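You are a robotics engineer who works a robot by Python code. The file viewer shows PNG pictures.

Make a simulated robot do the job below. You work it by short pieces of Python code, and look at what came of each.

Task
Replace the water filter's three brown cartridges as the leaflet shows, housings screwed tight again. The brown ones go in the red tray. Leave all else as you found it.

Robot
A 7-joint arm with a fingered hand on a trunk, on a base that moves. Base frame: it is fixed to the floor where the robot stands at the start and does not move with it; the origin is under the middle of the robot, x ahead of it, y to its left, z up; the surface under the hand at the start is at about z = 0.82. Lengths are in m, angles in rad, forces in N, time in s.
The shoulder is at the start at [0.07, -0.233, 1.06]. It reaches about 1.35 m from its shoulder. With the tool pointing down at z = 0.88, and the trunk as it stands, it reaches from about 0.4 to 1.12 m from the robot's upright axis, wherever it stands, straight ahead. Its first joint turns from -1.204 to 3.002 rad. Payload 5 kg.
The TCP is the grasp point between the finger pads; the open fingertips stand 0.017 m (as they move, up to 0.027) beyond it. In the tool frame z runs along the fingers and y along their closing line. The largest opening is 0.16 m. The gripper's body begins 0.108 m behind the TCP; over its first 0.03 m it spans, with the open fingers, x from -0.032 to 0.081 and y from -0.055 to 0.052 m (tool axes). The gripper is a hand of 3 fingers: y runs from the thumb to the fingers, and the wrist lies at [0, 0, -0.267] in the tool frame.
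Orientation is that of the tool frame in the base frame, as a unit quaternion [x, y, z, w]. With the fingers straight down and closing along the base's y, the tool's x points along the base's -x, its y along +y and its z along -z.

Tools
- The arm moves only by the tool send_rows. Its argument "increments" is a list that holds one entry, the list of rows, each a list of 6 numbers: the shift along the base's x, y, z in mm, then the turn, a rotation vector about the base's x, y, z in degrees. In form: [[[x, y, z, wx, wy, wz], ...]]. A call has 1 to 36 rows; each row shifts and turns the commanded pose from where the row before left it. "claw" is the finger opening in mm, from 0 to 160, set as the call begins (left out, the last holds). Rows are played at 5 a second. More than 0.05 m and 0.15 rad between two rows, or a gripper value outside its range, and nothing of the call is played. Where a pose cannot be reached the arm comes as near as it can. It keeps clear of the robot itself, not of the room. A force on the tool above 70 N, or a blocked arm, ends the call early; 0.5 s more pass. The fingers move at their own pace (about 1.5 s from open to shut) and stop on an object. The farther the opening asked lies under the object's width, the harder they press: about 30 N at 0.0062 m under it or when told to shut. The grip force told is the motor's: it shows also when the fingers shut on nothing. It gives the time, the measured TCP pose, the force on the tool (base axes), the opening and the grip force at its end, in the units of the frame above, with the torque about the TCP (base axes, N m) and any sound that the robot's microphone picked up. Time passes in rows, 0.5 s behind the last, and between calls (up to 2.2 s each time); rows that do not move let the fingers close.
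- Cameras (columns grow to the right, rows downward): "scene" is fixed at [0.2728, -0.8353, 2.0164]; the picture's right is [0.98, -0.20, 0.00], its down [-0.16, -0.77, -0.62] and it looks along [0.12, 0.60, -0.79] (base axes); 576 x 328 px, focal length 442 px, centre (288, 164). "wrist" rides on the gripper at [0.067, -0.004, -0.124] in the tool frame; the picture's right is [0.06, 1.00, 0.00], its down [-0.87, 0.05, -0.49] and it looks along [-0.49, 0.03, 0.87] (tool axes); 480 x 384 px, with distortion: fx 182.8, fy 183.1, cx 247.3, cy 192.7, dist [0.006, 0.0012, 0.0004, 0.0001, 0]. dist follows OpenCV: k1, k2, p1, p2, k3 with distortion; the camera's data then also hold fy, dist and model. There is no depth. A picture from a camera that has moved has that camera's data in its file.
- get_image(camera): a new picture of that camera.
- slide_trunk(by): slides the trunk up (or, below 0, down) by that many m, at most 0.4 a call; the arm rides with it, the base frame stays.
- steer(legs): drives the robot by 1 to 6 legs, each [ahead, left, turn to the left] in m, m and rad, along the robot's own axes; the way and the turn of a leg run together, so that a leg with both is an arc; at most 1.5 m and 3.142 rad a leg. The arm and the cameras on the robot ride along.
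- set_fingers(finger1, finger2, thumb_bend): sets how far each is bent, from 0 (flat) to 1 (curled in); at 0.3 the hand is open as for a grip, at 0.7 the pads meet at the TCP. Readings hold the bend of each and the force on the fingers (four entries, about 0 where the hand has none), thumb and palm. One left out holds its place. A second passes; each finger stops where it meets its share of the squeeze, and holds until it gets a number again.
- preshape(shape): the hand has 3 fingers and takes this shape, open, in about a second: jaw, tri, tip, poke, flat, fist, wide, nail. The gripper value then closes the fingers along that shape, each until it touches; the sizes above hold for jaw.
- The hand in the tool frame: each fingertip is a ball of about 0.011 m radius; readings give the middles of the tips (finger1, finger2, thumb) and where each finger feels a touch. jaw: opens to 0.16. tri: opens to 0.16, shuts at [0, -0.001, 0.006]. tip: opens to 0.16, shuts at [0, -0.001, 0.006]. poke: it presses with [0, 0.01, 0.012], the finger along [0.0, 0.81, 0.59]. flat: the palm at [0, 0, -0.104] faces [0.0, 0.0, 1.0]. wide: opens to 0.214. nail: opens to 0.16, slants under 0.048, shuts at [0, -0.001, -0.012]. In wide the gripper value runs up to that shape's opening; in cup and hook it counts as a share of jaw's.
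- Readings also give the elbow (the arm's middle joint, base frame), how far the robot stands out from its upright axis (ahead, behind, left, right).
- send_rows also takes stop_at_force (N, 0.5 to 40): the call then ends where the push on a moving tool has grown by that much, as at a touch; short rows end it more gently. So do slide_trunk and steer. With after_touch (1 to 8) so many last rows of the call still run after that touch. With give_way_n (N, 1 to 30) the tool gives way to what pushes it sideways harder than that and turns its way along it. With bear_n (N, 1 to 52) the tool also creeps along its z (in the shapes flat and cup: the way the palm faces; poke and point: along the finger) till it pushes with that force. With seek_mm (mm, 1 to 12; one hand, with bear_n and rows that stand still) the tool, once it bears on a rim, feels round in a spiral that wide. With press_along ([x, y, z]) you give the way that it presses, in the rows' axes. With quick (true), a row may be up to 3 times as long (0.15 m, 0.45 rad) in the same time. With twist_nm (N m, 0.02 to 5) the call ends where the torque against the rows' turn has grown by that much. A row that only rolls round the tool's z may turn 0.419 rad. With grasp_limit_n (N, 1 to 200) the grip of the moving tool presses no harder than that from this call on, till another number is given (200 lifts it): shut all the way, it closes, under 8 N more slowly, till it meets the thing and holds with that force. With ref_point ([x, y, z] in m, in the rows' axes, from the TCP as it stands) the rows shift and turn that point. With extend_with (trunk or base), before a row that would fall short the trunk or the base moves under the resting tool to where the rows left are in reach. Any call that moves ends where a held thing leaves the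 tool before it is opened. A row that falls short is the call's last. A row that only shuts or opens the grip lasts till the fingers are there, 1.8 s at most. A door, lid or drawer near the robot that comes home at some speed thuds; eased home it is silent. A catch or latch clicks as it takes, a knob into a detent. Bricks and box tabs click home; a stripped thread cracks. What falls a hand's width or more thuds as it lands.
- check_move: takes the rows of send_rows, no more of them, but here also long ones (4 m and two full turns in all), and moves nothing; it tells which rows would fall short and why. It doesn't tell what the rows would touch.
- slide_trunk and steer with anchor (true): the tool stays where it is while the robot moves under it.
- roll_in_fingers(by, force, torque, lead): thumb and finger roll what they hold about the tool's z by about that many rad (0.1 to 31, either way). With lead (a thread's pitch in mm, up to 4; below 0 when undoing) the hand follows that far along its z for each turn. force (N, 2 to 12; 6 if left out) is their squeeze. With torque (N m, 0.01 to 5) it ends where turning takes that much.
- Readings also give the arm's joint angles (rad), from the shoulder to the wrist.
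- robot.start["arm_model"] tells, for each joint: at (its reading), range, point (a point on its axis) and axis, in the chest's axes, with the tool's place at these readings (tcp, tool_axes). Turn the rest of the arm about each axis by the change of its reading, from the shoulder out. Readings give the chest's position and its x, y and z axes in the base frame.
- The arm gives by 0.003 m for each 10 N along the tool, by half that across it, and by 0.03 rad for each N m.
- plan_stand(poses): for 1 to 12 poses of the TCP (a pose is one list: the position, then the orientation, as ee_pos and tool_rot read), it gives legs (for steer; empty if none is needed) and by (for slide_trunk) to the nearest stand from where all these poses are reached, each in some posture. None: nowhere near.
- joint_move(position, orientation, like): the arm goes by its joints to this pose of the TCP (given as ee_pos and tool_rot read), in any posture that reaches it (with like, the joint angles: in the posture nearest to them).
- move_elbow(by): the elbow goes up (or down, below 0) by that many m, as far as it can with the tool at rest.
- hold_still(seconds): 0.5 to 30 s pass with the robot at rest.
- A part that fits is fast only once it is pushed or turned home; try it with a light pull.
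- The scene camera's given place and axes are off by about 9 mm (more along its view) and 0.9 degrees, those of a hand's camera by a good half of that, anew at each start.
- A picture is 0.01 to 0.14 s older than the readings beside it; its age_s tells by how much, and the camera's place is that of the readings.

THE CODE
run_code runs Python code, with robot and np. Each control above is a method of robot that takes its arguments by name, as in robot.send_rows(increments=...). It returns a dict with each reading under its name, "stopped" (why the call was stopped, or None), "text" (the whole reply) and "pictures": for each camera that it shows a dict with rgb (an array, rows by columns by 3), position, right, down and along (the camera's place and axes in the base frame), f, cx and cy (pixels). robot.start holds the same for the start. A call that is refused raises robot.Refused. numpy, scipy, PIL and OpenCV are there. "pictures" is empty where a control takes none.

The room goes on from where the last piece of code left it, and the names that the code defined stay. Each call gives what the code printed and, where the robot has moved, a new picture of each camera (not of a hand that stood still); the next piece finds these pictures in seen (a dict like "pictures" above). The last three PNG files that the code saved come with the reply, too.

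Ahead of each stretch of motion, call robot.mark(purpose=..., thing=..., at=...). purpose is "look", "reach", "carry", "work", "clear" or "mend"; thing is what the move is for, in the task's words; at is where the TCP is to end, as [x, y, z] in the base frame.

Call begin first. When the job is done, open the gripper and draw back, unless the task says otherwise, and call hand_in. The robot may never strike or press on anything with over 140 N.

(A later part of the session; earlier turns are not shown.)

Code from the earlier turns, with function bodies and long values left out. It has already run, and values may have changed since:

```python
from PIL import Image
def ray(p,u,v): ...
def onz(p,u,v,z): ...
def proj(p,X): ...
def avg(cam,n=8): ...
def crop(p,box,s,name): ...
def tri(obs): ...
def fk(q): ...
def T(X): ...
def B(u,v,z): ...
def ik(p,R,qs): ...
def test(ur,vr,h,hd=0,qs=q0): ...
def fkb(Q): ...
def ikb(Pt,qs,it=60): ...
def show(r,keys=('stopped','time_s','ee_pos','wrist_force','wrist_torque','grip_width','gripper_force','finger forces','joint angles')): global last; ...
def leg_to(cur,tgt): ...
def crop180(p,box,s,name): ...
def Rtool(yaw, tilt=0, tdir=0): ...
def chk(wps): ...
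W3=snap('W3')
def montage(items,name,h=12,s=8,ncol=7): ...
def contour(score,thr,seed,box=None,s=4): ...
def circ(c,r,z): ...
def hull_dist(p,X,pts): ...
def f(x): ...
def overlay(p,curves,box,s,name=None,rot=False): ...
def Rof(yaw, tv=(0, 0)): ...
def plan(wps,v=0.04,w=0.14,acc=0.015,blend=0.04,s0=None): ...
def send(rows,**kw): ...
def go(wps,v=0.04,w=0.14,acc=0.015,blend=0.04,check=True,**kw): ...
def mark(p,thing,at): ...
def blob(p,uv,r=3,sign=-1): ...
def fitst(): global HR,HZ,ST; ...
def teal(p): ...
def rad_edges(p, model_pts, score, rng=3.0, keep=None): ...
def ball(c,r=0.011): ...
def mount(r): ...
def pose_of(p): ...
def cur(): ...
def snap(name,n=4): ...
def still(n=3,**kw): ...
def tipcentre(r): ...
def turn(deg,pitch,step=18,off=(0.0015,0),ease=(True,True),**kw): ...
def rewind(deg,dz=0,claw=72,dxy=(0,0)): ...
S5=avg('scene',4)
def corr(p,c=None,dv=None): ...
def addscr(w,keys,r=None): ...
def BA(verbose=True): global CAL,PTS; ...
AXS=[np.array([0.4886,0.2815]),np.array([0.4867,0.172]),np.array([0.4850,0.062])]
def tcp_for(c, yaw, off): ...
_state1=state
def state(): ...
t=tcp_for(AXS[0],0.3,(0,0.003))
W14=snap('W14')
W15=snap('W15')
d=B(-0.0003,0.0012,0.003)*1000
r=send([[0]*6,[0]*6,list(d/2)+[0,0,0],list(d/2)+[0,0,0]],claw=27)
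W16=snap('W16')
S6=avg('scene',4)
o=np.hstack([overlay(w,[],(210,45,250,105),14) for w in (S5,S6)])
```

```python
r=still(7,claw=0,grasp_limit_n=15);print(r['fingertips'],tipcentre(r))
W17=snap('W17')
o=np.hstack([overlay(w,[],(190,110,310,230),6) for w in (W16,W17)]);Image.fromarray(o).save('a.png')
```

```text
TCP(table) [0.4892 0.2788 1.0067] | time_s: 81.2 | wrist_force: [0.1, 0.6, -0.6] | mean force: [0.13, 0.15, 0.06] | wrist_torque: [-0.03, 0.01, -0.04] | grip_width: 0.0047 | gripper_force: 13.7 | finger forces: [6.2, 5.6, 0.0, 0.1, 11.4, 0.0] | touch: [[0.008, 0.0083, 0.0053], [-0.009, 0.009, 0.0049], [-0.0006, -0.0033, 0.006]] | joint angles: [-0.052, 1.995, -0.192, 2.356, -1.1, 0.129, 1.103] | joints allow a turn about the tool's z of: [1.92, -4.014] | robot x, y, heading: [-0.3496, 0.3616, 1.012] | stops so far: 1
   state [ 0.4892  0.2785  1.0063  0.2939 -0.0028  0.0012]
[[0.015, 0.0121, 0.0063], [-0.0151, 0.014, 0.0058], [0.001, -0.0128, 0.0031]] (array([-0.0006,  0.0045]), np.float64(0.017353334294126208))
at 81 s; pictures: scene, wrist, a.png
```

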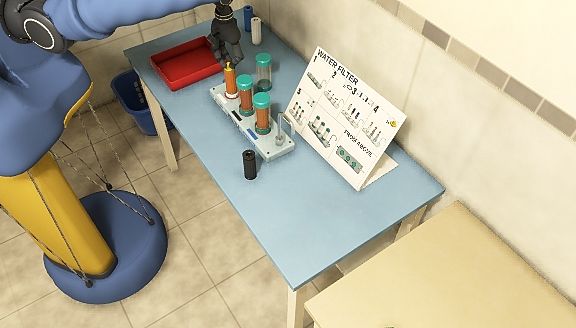

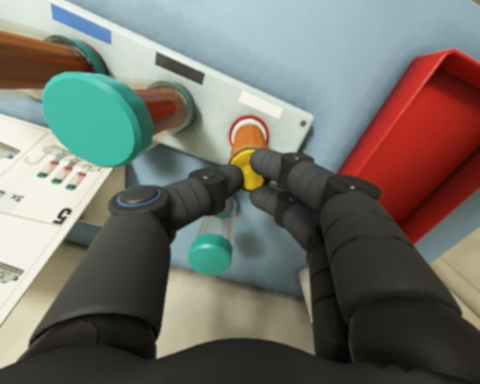

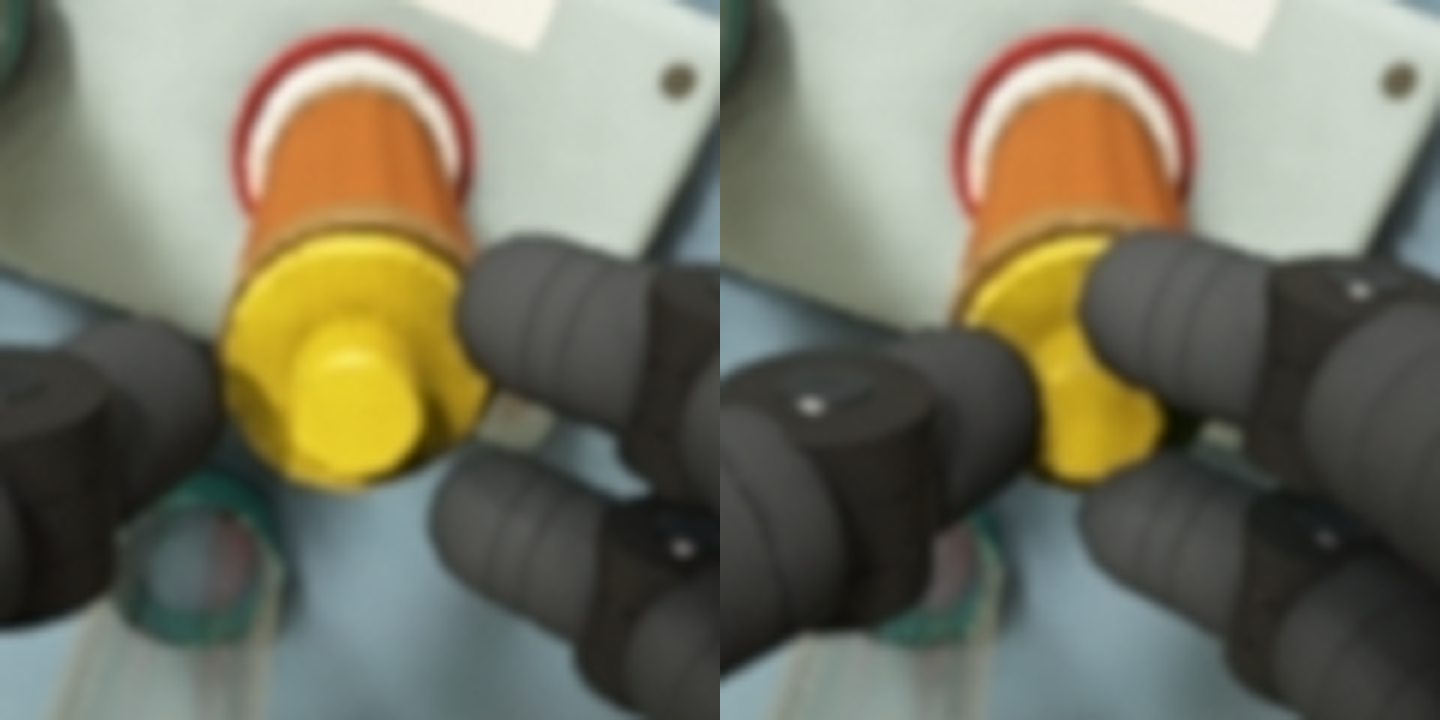

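```python
mark('carry','yellow cap',(0.489,0.279,1.035))
r=send([[0,0,1,0,0,0],[0,0,2,0,0,0],[0,0,3,0,0,0],[0,0,4,0,0,0],[0,0,5,0,0,0],[0,0,5,0,0,0],[0,0,5,0,0,0],[0,0,3,0,0,0]],stop_at_force=2.5);print(r['fingertips'],tipcentre(r))
W18=snap('W18');S7=avg('scene',6)
o=np.hstack([overlay(w,[],(190,110,310,230),6) for w in (W17,W18)]);Image.fromarray(o).save('a.png')
o=np.hstack([overlay(w,[],(210,40,250,105),14) for w in (S5,S7)]);Image.fromarray(o).save('b.png')
```

```text
TCP(table) [0.4891 0.2781 1.0354] | time_s: 83.2 | wrist_force: [0.0, 0.0, -0.9] | wrist_torque: [0.01, -0.01, 0.01] | grip_width: 0.0046 | gripper_force: 14.5 | finger forces: [7.1, 6.9, 0.0, 0.0, 12.7, 0.0] | touch: [[0.0083, 0.008, 0.0055], [-0.0088, 0.0087, 0.0054], [-0.0006, -0.0037, 0.0064]] | joint angles: [0.005, 2.026, -0.199, 2.363, -1.114, 0.185, 1.103] | joints allow a turn about the tool's z of: [1.92, -4.014] | robot x, y, heading: [-0.3496, 0.3616, 1.012] | stops so far: 1
   state [ 0.4896  0.2773  1.0359  0.2915 -0.0024  0.0028]
[[0.015, 0.0121, 0.0063], [-0.0151, 0.014, 0.0058], [0.001, -0.0128, 0.0031]] (array([-0.0006,  0.0045]), np.float64(0.017353334294126208))
at 83 s; pictures: scene, wrist, a.png, b.png
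```

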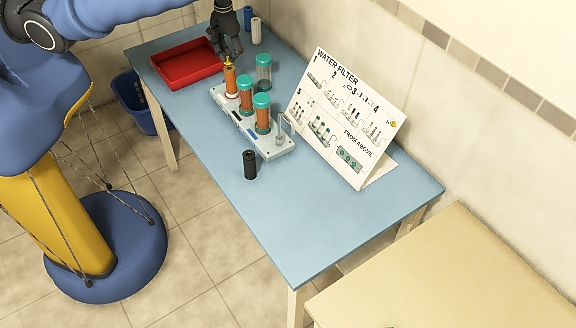

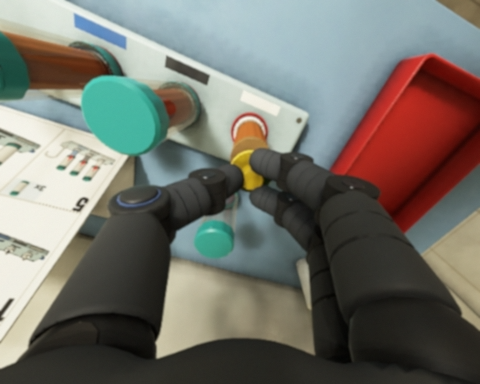

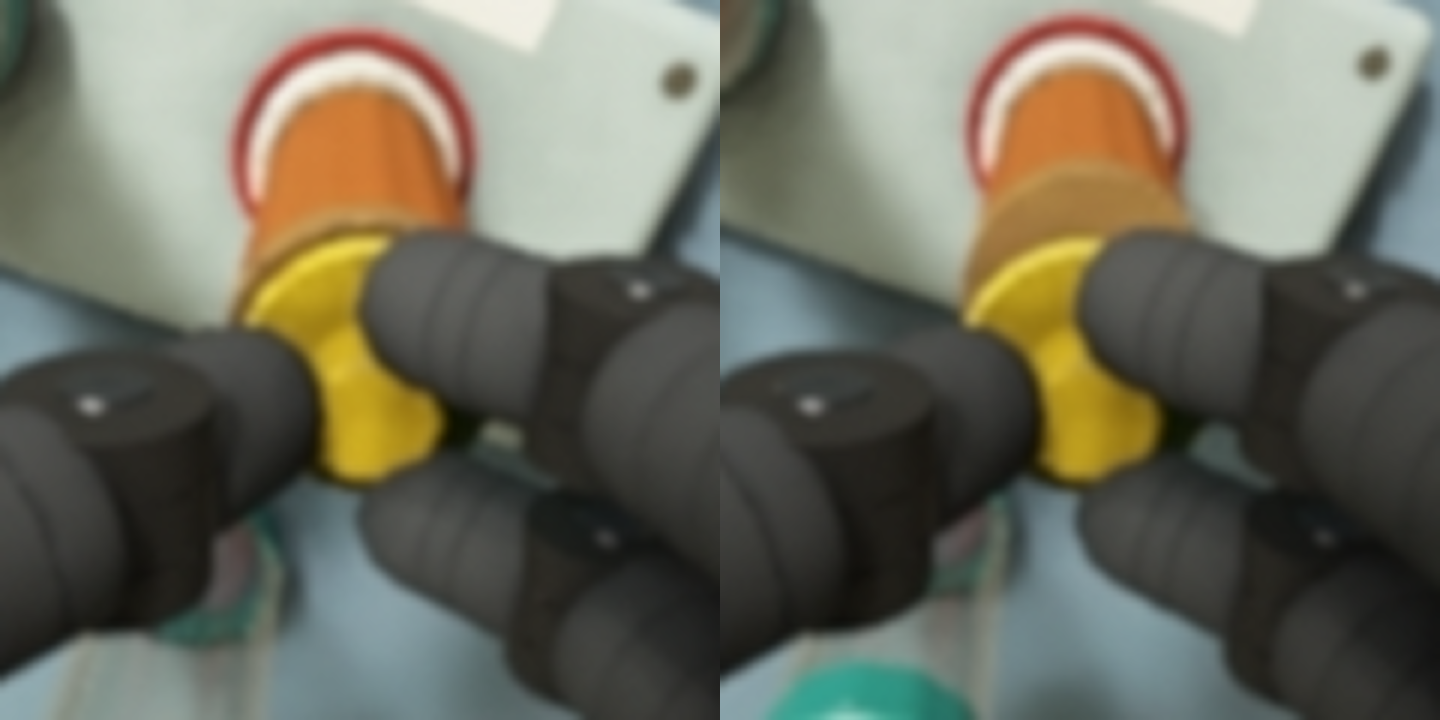

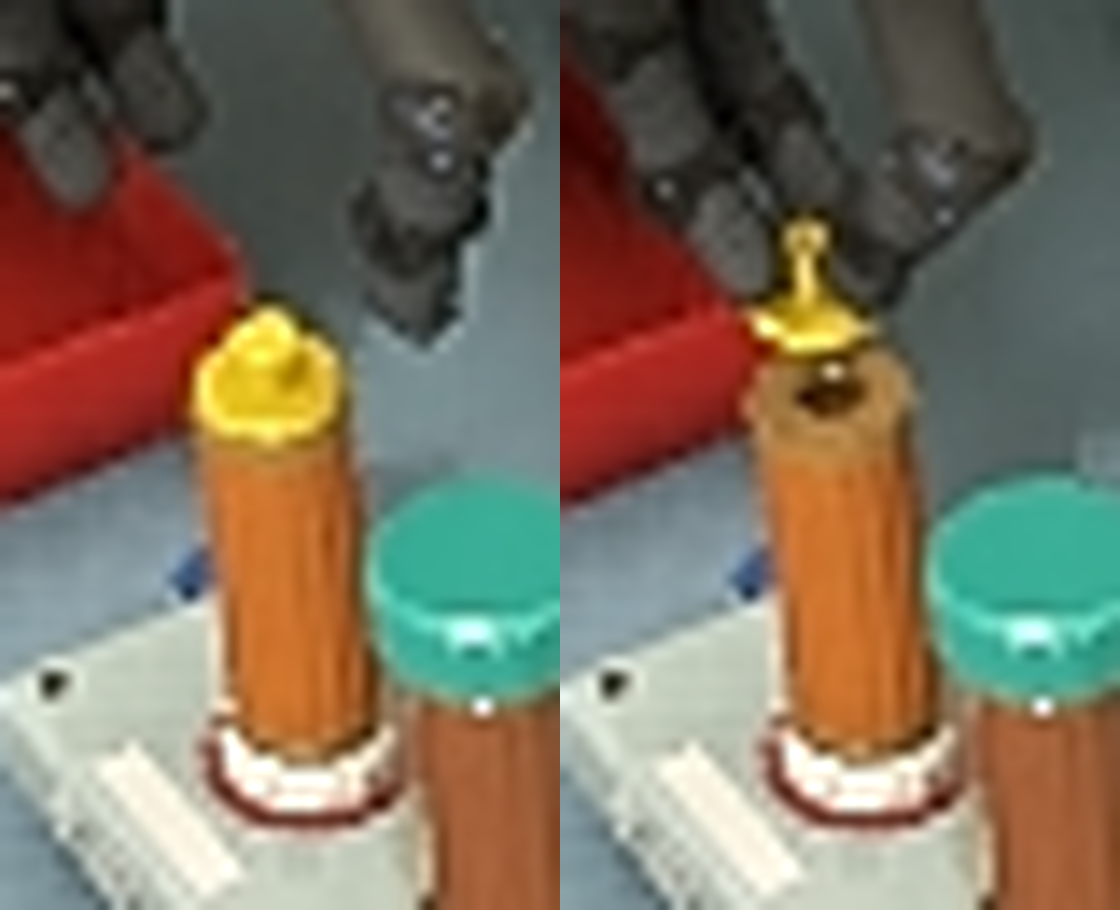

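```python
mark('carry','yellow cap',(0.36,0.085,0.855))
r=go([(0.47,0.26,1.075,0.25),(0.37,0.11,1.06,0.05),(0.36,0.085,0.95,0.0),(0.36,0.085,0.872,0.0)],v=0.035,acc=0.012,blend=0.05)
if r:
    r=send([[0,0,-3,0,0,0]]*11,stop_at_force=1.5)
    W19=snap('W19');S8=avg('scene',6)
    o=np.hstack([overlay(w,[],(190,110,310,230),6) for w in (W18,W19)]);Image.fromarray(o).save('a.png')
    overlay(S8,[],(200,90,270,170),12,'b.png')
```

```text
TCP(table) [0.3586 0.0858 0.8699] | time_s: 86.5 | wrist_force: [0.0, 0.3, -0.2] | wrist_torque: [-0.05, 0.03, 0.04] | grip_width: 0.0046 | gripper_force: 15.1 | finger forces: [7.8, 8.3, 0.1, 0.0, 12.4, 0.0] | touch: [[0.0077, 0.0082, 0.0059], [-0.0088, 0.0091, 0.006], [-0.001, -0.004, 0.0059]] | joint angles: [0.545, 2.072, -1.328, 2.412, -0.768, -0.182, 0.927] | joints allow a turn about the tool's z of: [2.094, -3.84] | robot x, y, heading: [-0.3496, 0.3616, 1.012] | stops so far: 1
   state [ 0.3583  0.0861  0.87    0.0108 -0.0035  0.0026]
TCP(table) [0.3589 0.0854 0.8534] | time_s: 88.6 | wrist_force: [0.0, 0.9, 0.8] | wrist_torque: [-0.02, 0.02, -0.02] | grip_width: 0.0047 | gripper_force: 15.1 | finger forces: [8.4, 9.8, 0.0, 0.0, 13.9, 0.0] | touch: [[0.008, 0.0085, 0.0059], [-0.008, 0.0087, 0.0068], [-0.0011, -0.0044, 0.0047]] | joint angles: [0.536, 2.042, -1.353, 2.396, -0.747, -0.209, 0.918] | joints allow a turn about the tool's z of: [2.094, -3.84] | robot x, y, heading: [-0.3496, 0.3616, 1.012] | stops so far: 1 | stopped in row 8: the force on the tool changed by as much as was asked; the commanded pose now lies on the row's line, as far along as the tool got
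   state [ 0.3594  0.0854  0.8538  0.0096 -0.0015  0.0004]
at 89 s; pictures: scene, wrist, a.png, b.png
```

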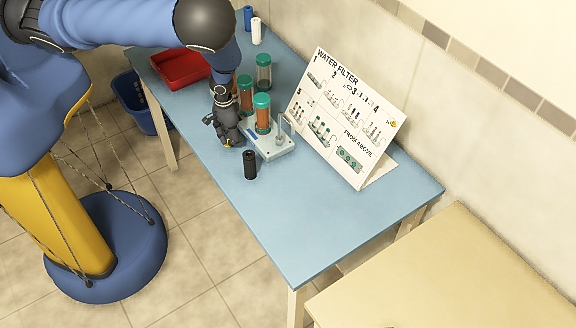

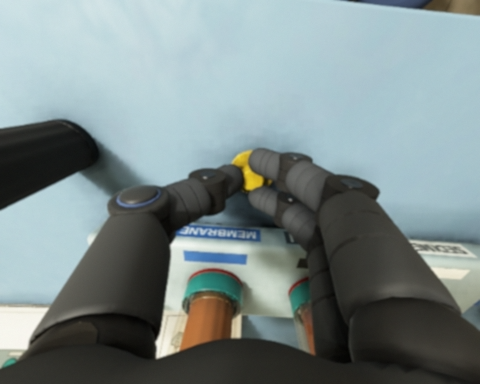

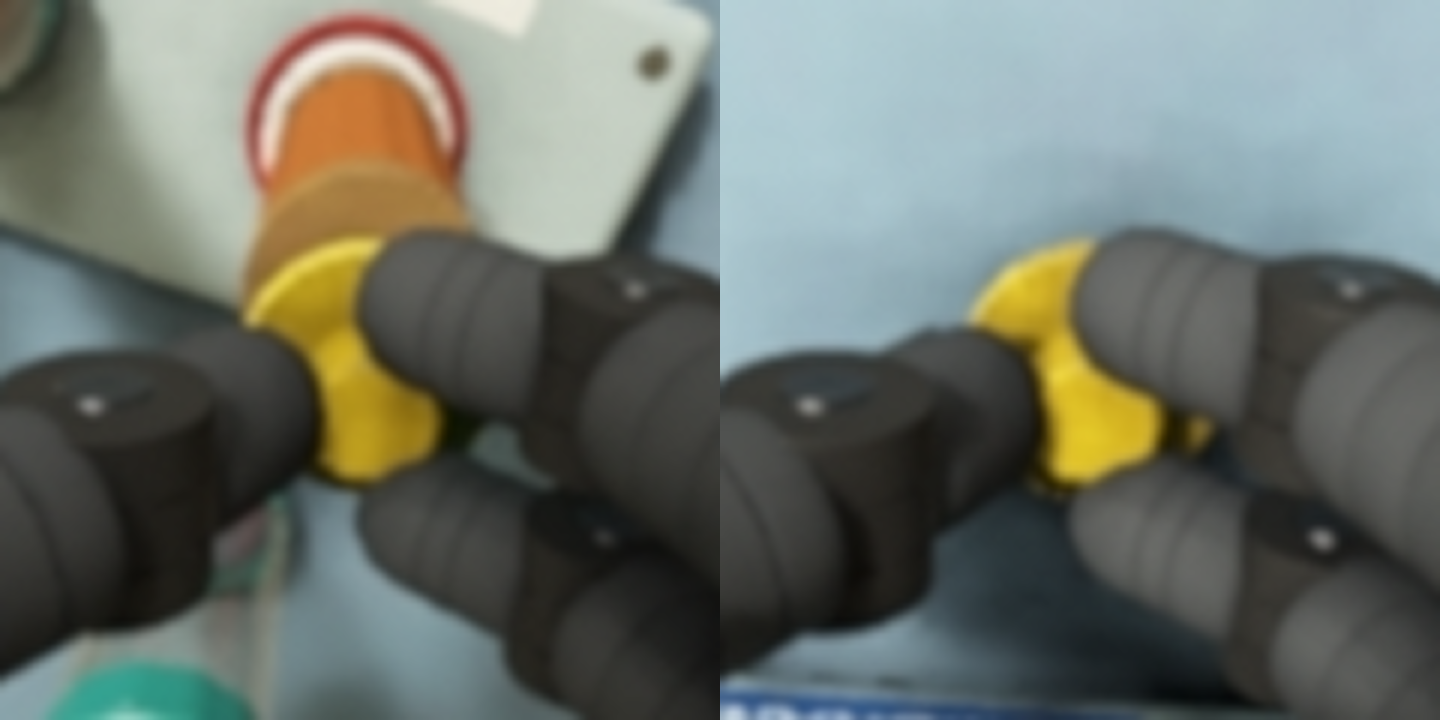

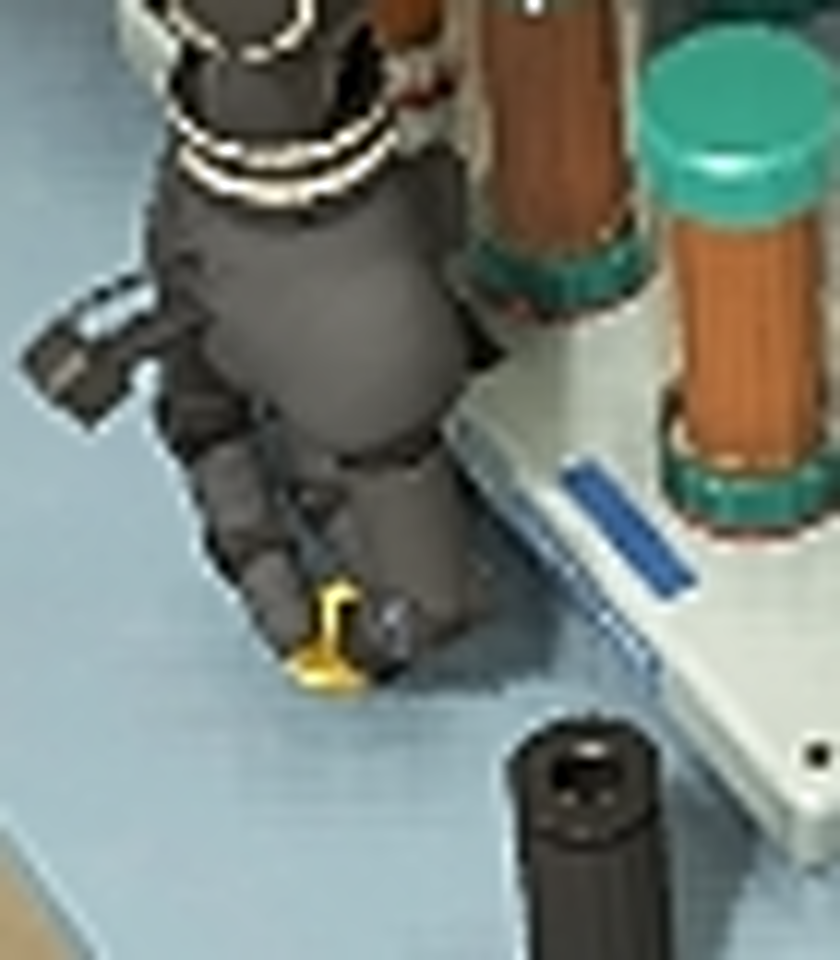

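```python
mark('clear','yellow cap',(0.359,0.085,0.9))
r=still(3,claw=28)
W20=snap('W20');S8=avg('scene',6)
o=np.hstack([overlay(w,[],(190,110,310,230),6) for w in (W16,W20)]);Image.fromarray(o).save('a.png')
overlay(S8,[],(200,110,270,170),12,'b.png');
```

```text
TCP(table) [0.3588 0.0855 0.8531] | time_s: 90.2 | wrist_force: [-0.3, 1.3, -0.2] | mean force: [-0.05, -0.01, 0.23] | wrist_torque: [-0.01, 0.02, -0.01] | grip_width: 0.0285 | gripper_force: 0.0 | finger forces: [0.0, 0.0, 0.0, 0.0, 0.1, 0.0] | joint angles: [0.536, 2.04, -1.353, 2.395, -0.749, -0.209, 0.927] | joints allow a turn about the tool's z of: [2.094, -3.84] | robot x, y, heading: [-0.3496, 0.3616, 1.012] | stops so far: 1
   state [ 0.3589  0.0859  0.853   0.0021 -0.0028  0.0017]
at 90 s; pictures: scene, wrist, a.png, b.png
```

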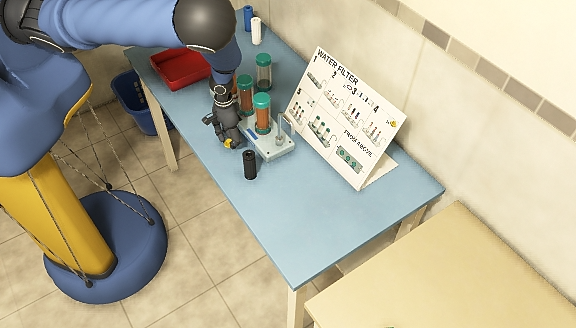

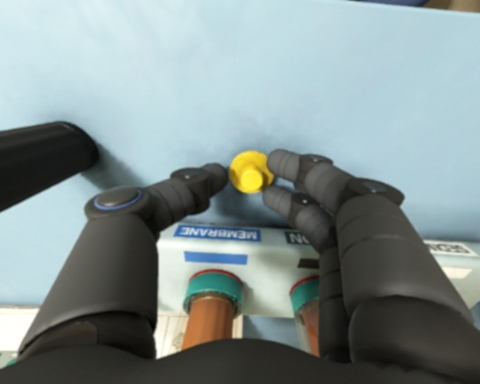

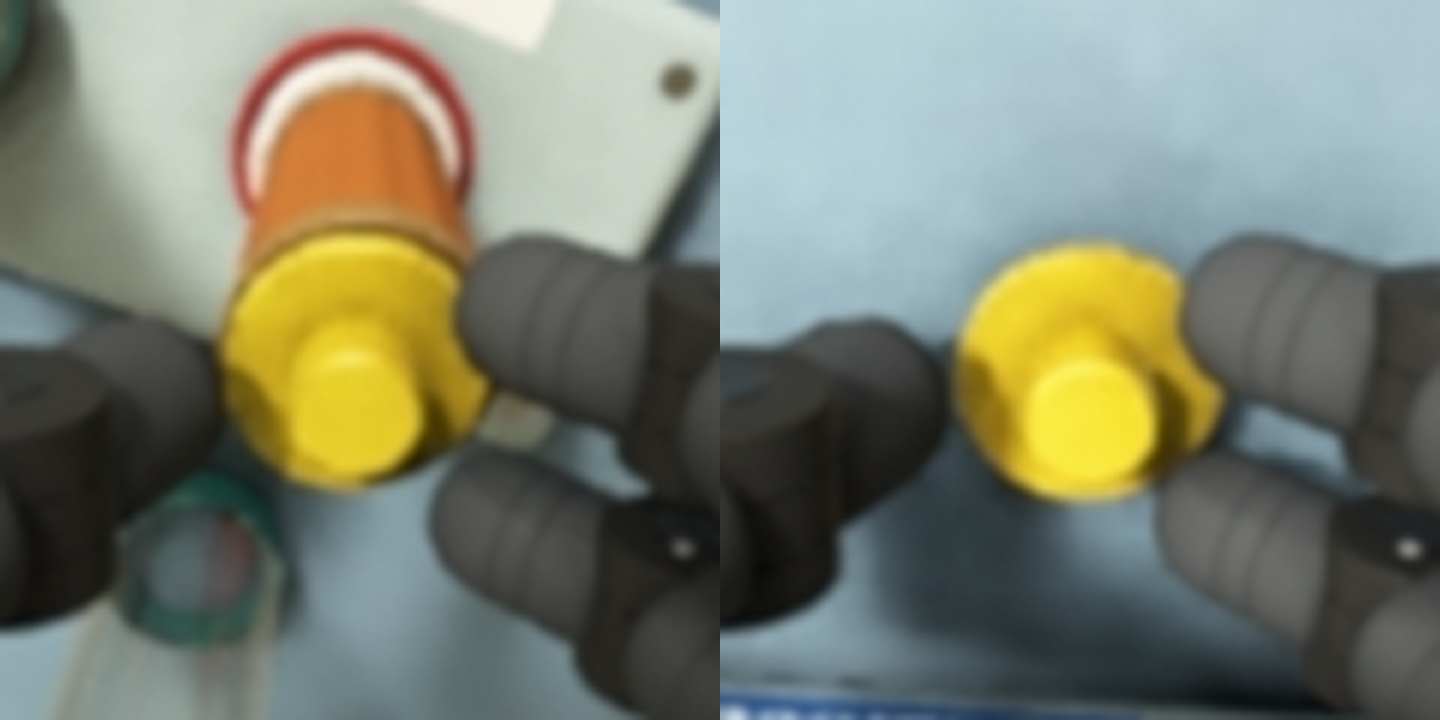

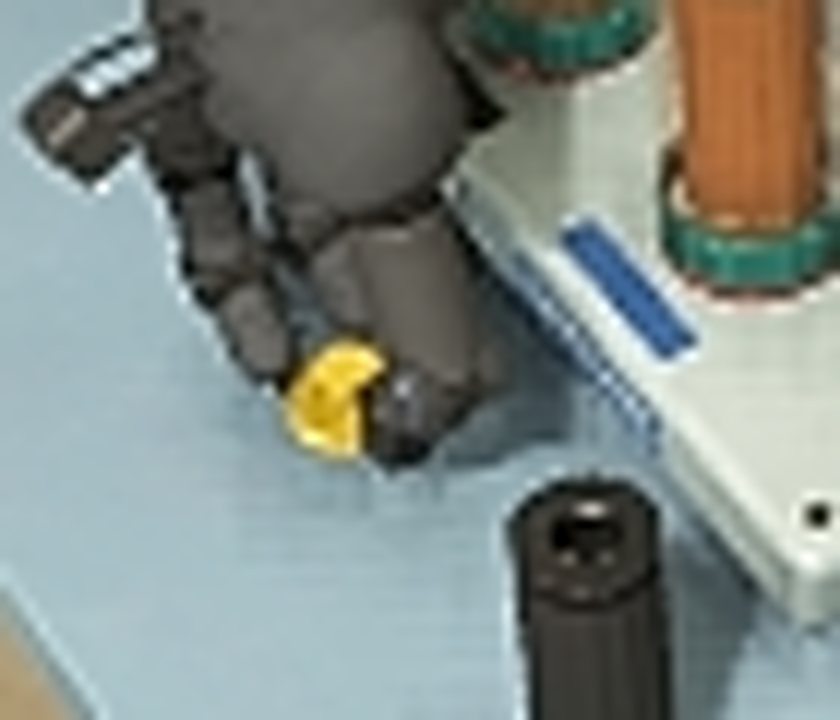

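```python
CAPP=(0.3590,0.0857,0.8535,0.003)
t=tcp_for(AXS[0],0.9,(0,0.001))
mark('reach','brown cartridge of the white stage',(t[0],t[1],0.967))
r=go([(0.36,0.087,0.96,0.0),(0.385,0.12,1.065,0.15),(t[0],t[1],1.075,0.85),(t[0],t[1],1.01,0.9)],v=0.04,acc=0.013,blend=0.05,claw=58)
W21=snap('W21')
overlay(W21,[circ(B(*AXS[0],0),0.02,0.981),circ(B(*AXS[0],0),0.008,0.981),circ(B(*AXS[0],0),0.029,0.858)],(190,100,310,220),7,'a.png');
```

```text
TCP(table) [0.4915 0.2819 1.0086] | time_s: 93.7 | wrist_force: [-0.2, -0.5, -0.3] | wrist_torque: [0.01, 0.0, 0.0] | grip_width: 0.0577 | gripper_force: 0.1 | finger forces: [0.0, 0.1, 0.1, 0.1, 0.0, 0.1] | joint angles: [-0.047, 1.958, -0.157, 2.353, -1.155, 0.129, 0.496] | joints allow a turn about the tool's z of: [2.443, -3.491] | robot x, y, heading: [-0.3496, 0.3616, 1.012] | stops so far: 1
   state [ 0.4918  0.2813  1.0083  0.9031 -0.0017  0.0001]
at 94 s; pictures: scene, wrist, a.png
```

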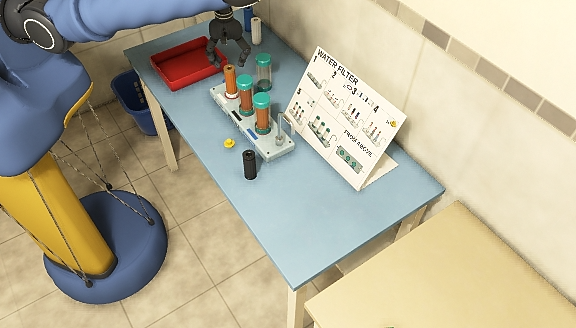

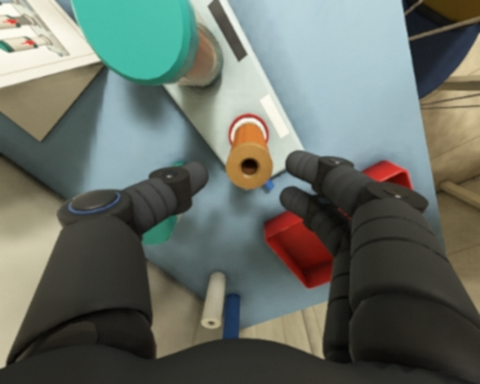

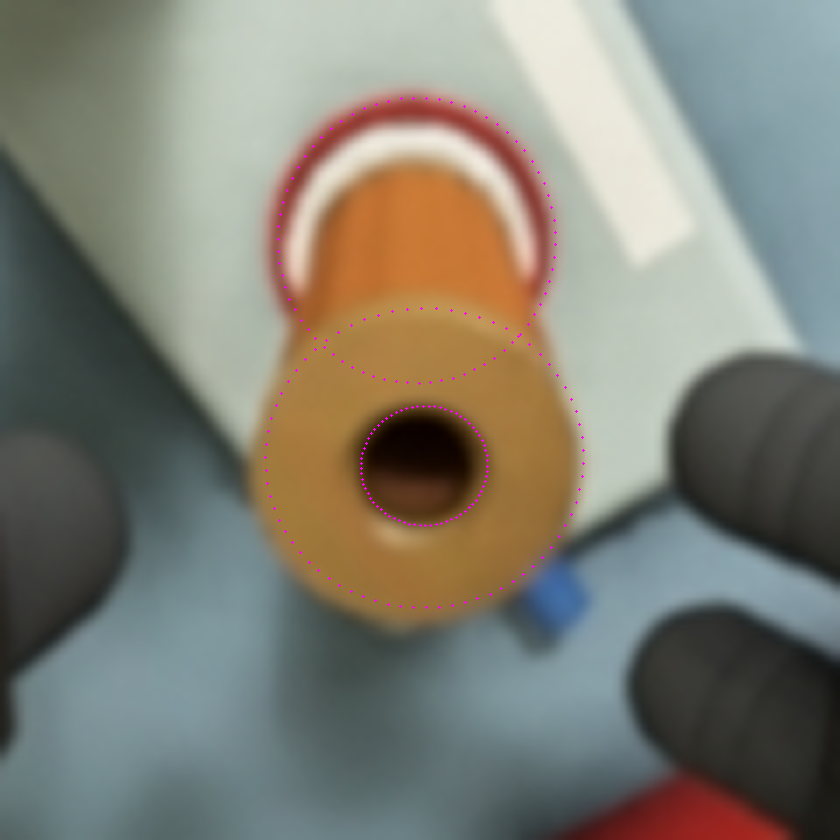

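```python
t=tcp_for(AXS[0]+[0.0004,-0.0003],0.9,(0,0.0012))
r=go([(t[0],t[1],0.967,0.9)],v=0.018,acc=0.007,check=False)
r=still(1,claw=25,grasp_limit_n=22)
if r['gripper_force']<15: r=still(3)
print(r['fingertips'],tipcentre(r))
W22=snap('W22')
mark('carry','brown cartridge of the white stage',(0.52,0.59,0.92))
r=send([[0,0,1,0,0,0],[0,0,2,0,0,0],[0,0,4,0,0,0],[0,0,5,0,0,0],[0,0,5,0,0,0],[0,0,5,0,0,0]],stop_at_force=4)
W23=snap('W23');S9=avg('scene',4)
o=np.hstack([overlay(w,[],(190,100,310,220),6) for w in (W22,W23)]);Image.fromarray(o).save('a.png')
overlay(S9,[],(205,40,265,110),12,'b.png');
```

```text
TCP(table) [0.4876 0.279  0.966 ] | time_s: 94.9 | wrist_force: [0.1, -0.3, 1.5] | wrist_torque: [-0.07, -0.01, 0.02] | grip_width: 0.0577 | gripper_force: 0.0 | finger forces: [0.1, 0.0, 0.1, 0.0, 0.0, 0.1] | joint angles: [-0.113, 1.906, -0.164, 2.347, -1.141, 0.044, 0.485] | joints allow a turn about the tool's z of: [2.443, -3.491] | robot x, y, heading: [-0.3496, 0.3616, 1.012] | stops so far: 1
   state [ 0.4877  0.2797  0.9661  0.9024 -0.0017  0.002 ]
TCP(table) [0.4879 0.279  0.9662] | time_s: 96.2 | wrist_force: [0.3, 0.4, 0.2] | mean force: [0.13, -0.02, -0.07] | wrist_torque: [-0.01, 0.0, -0.01] | grip_width: 0.0326 | gripper_force: 15.2 | finger forces: [5.9, 7.4, 0.0, 0.0, 13.8, 0.1] | touch: [[0.0101, 0.0199, 0.0054], [-0.0109, 0.0198, 0.0051], [-0.0004, -0.0181, 0.0059]] | joint angles: [-0.113, 1.906, -0.164, 2.347, -1.141, 0.044, 0.485] | joints allow a turn about the tool's z of: [2.443, -3.491] | robot x, y, heading: [-0.3496, 0.3616, 1.012] | stops so far: 1
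   state [ 0.4879  0.2797  0.9663  0.9025 -0.0006  0.0019]
[[0.0155, 0.0258, 0.0061], [-0.0153, 0.0267, 0.0057], [0.0002, -0.0268, 0.0034]] (array([-0.0006,  0.002 ]), np.float64(0.02877212312271907))
TCP(table) [0.4879 0.2799 0.9892] | time_s: 97.9 | wrist_force: [-0.4, 0.6, -1.0] | wrist_torque: [0.02, 0.03, 0.03] | grip_width: 0.0323 | gripper_force: 22.3 | finger forces: [8.5, 10.4, 0.1, 0.0, 19.1, 0.0] | touch: [[0.009, 0.0202, 0.0061], [-0.0113, 0.0202, 0.0058], [0.0, -0.0192, 0.0036]] | joint angles: [-0.068, 1.932, -0.169, 2.354, -1.152, 0.087, 0.492] | joints allow a turn about the tool's z of: [2.443, -3.491] | robot x, y, heading: [-0.3496, 0.3616, 1.012] | stops so far: 1
   state [ 0.4882  0.2799  0.9894  0.9012 -0.0019  0.0015]
at 98 s; pictures: scene, wrist, a.png, b.png
```

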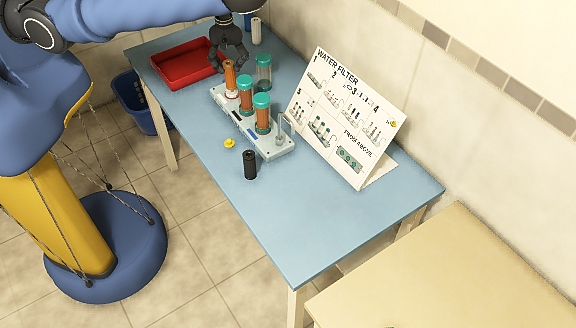

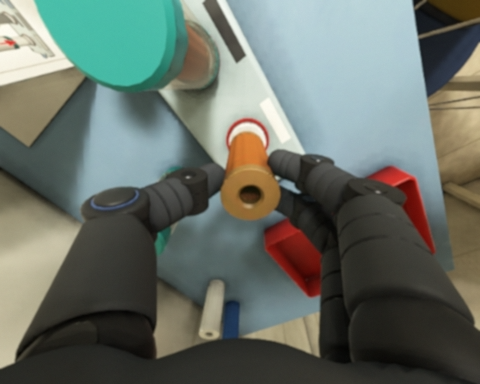

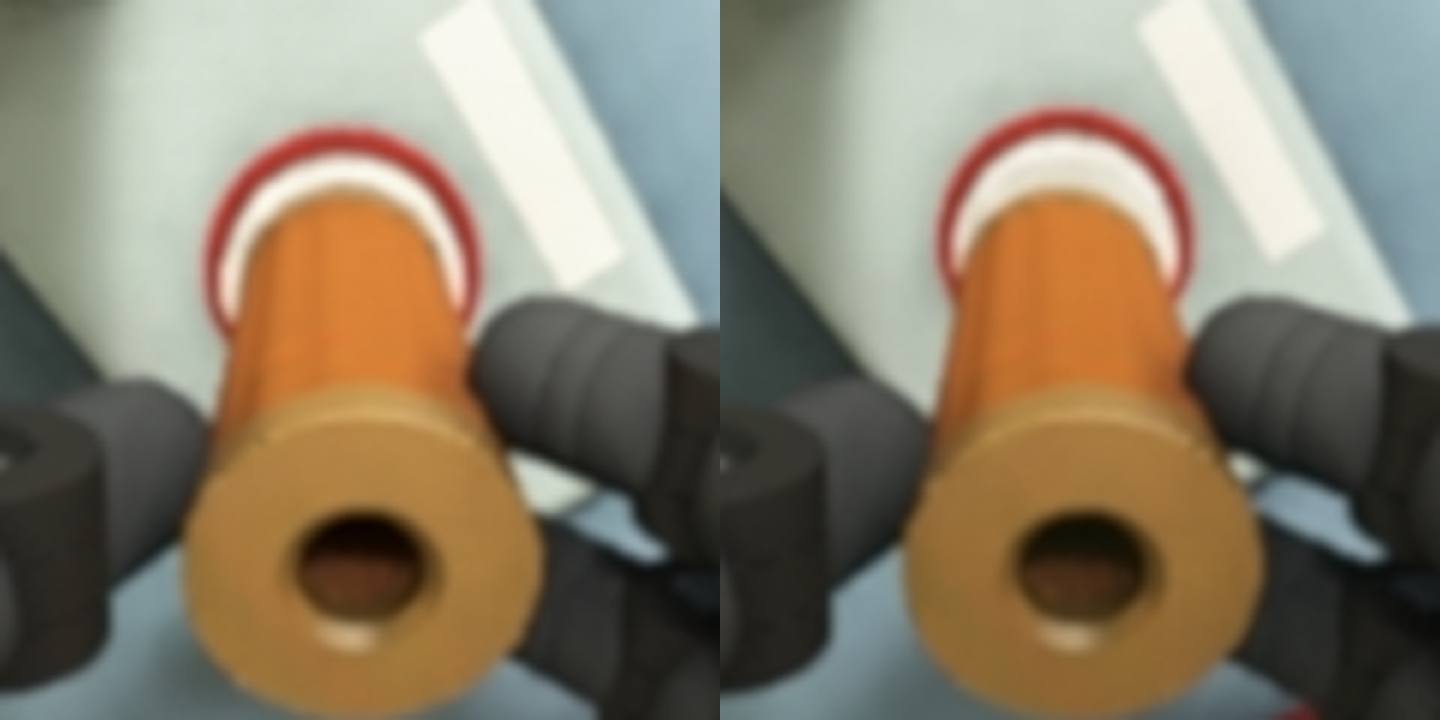

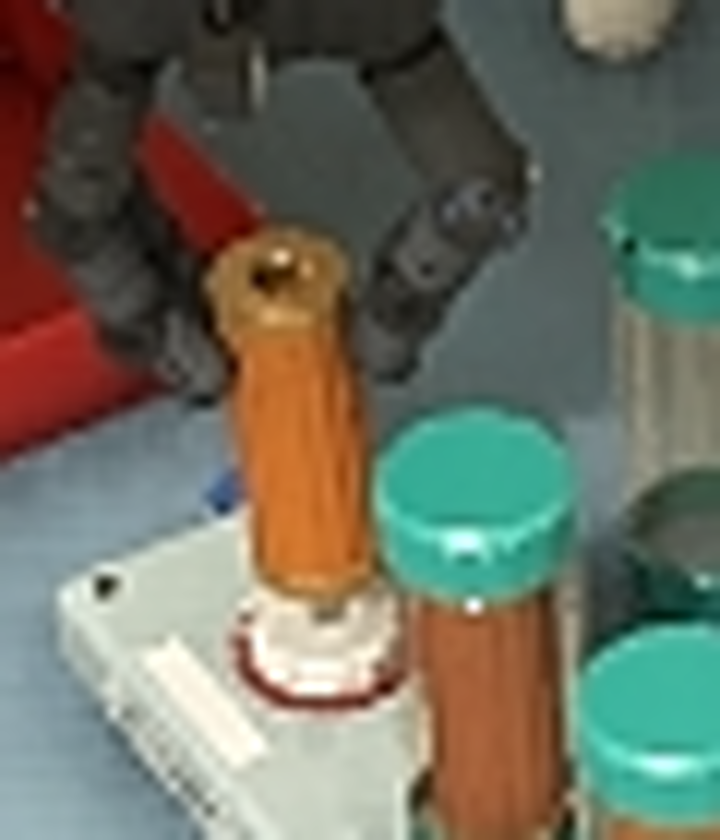

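```python
for uv in [(854,124),(944,257),(775,420),(680,335)]: print(T(onz(corr(W3),uv[0]/2.5,uv[1]/2.5,0.824)))
TR={0:(0.515,0.592)}
r=go([(0.488,0.28,1.045,0.9),(0.515,0.592,1.045,0.8),(0.515,0.592,0.935,0.8)],v=0.04,acc=0.013,blend=0.045)
if r:
    r=send([[0,0,-4,0,0,0]]*7,stop_at_force=2.5)
    W24=snap('W24');S9=avg('scene',4)
    overlay(S9,[],(140,10,290,120),7,'b.png')
```

```text
[0.3191 0.4855 0.824 ]
[0.3296 0.6533 0.824 ]
[0.5667 0.653  0.824 ]
[0.5642 0.4876 0.824 ]
TCP(table) [0.5154 0.5937 0.9351] | time_s: 101.4 | wrist_force: [0.2, -0.3, -1.6] | wrist_torque: [-0.01, 0.02, -0.01] | grip_width: 0.0326 | gripper_force: 22.1 | finger forces: [8.1, 10.4, 0.1, 0.0, 18.5, 0.0] | touch: [[0.0099, 0.0182, 0.0056], [-0.011, 0.0201, 0.0057], [0.0003, -0.0189, 0.0042]] | joint angles: [-0.974, 2.438, 0.623, 2.124, -0.906, 0.115, 1.056] | joints allow a turn about the tool's z of: [1.92, -4.014] | robot x, y, heading: [-0.3496, 0.3616, 1.012] | stops so far: 1
   state [ 0.5154  0.5933  0.9348  0.8002  0.0031 -0.0019]
TCP(table) [0.5141 0.5929 0.9208] | time_s: 103.1 | wrist_force: [0.2, 0.6, -0.8] | wrist_torque: [0.0, 0.03, 0.01] | grip_width: 0.0327 | gripper_force: 21.7 | finger forces: [8.8, 12.0, 0.0, 0.0, 20.6, 0.0] | touch: [[0.0087, 0.0193, 0.0053], [-0.011, 0.0202, 0.005], [-0.0002, -0.0181, 0.0046]] | joint angles: [-0.998, 2.445, 0.616, 2.119, -0.89, 0.093, 1.056] | joints allow a turn about the tool's z of: [1.92, -4.014] | robot x, y, heading: [-0.3496, 0.3616, 1.012] | stops so far: 1 | stopped in row 6: the force on the tool changed by as much as was asked; the commanded pose now lies on the row's line, as far along as the tool got
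   state [ 0.5137  0.5928  0.9203  0.7992  0.0037 -0.0022]
at 103 s; pictures: scene, wrist, b.png
```

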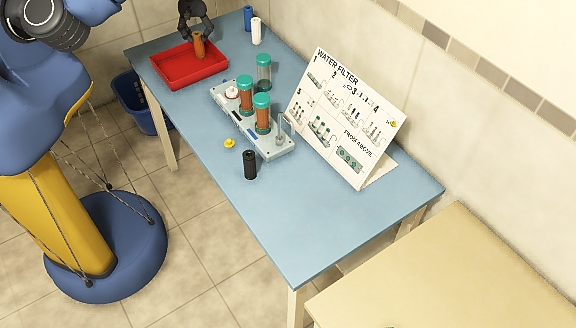

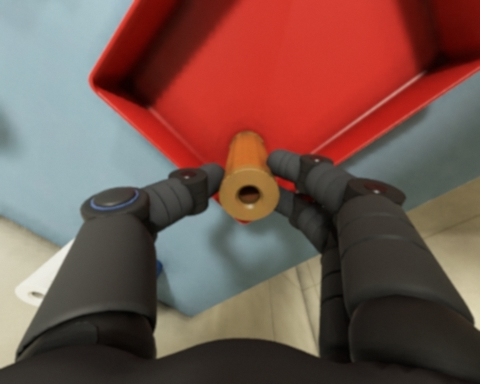

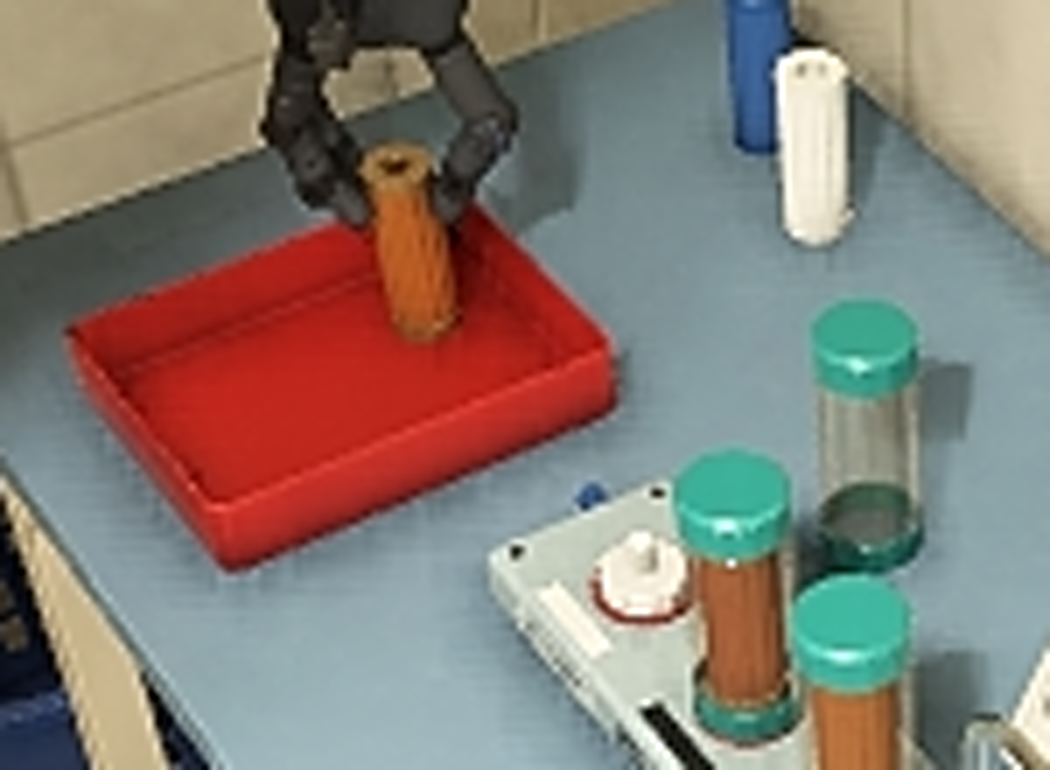

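```python
mark('clear','brown cartridge of the white stage',(0.514,0.593,0.98))
r=still(1,claw=57)
t=tcp_for((0.768,0.546),0.35,(0,0.002))
mark('reach','new white cartridge',(t[0],t[1],0.916))
r=go([(0.514,0.593,1.0,0.8),(0.70,0.556,1.02,0.4),(t[0],t[1],1.0,0.35),(t[0],t[1],0.965,0.35)],v=0.035,acc=0.012,blend=0.035)
W25=snap('W25');S9=avg('scene',4)
overlay(W25,[circ(B(0.768,0.546,0),0.02,0.931),circ(B(0.768,0.546,0),0.008,0.931),circ(B(0.768,0.546,0),0.02,0.821),circ(B(0.788,0.64,0),0.02,0.931)],(190,100,400,240),6,'a.png')
overlay(S9,[],(140,0,290,120),7,'b.png');
```

```text
TCP(table) [0.514  0.5929 0.9209] | time_s: 104.3 | wrist_force: [-0.5, 0.1, -0.9] | mean force: [0.22, -0.44, 0.1] | wrist_torque: [0.01, -0.03, -0.02] | grip_width: 0.0573 | gripper_force: 0.1 | finger forces: [0.1, 0.0, 0.0, 0.1, 0.0, 0.0] | joint angles: [-0.998, 2.445, 0.616, 2.119, -0.888, 0.093, 1.056] | joints allow a turn about the tool's z of: [1.92, -4.014] | robot x, y, heading: [-0.3496, 0.3616, 1.012] | stops so far: 1
   state [ 0.5135  0.5928  0.9204  0.7991  0.0035 -0.0019]
TCP(table) [0.7696 0.5428 0.9627] | time_s: 107.4 | wrist_force: [0.2, -0.3, 0.3] | wrist_torque: [0.0, -0.02, -0.02] | grip_width: 0.0576 | gripper_force: 0.2 | finger forces: [0.0, 0.0, 0.0, 0.0, 0.0, 0.0] | joint angles: [-1.009, 2.409, 0.555, 1.587, -0.951, 0.389, 1.023] | joints allow a turn about the tool's z of: [2.094, -4.014] | robot x, y, heading: [-0.3496, 0.3616, 1.012] | stops so far: 1
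   state [ 0.7688  0.5437  0.9623  0.3524  0.0017 -0.0031]
at 107 s; pictures: scene, wrist, a.png, b.png
```

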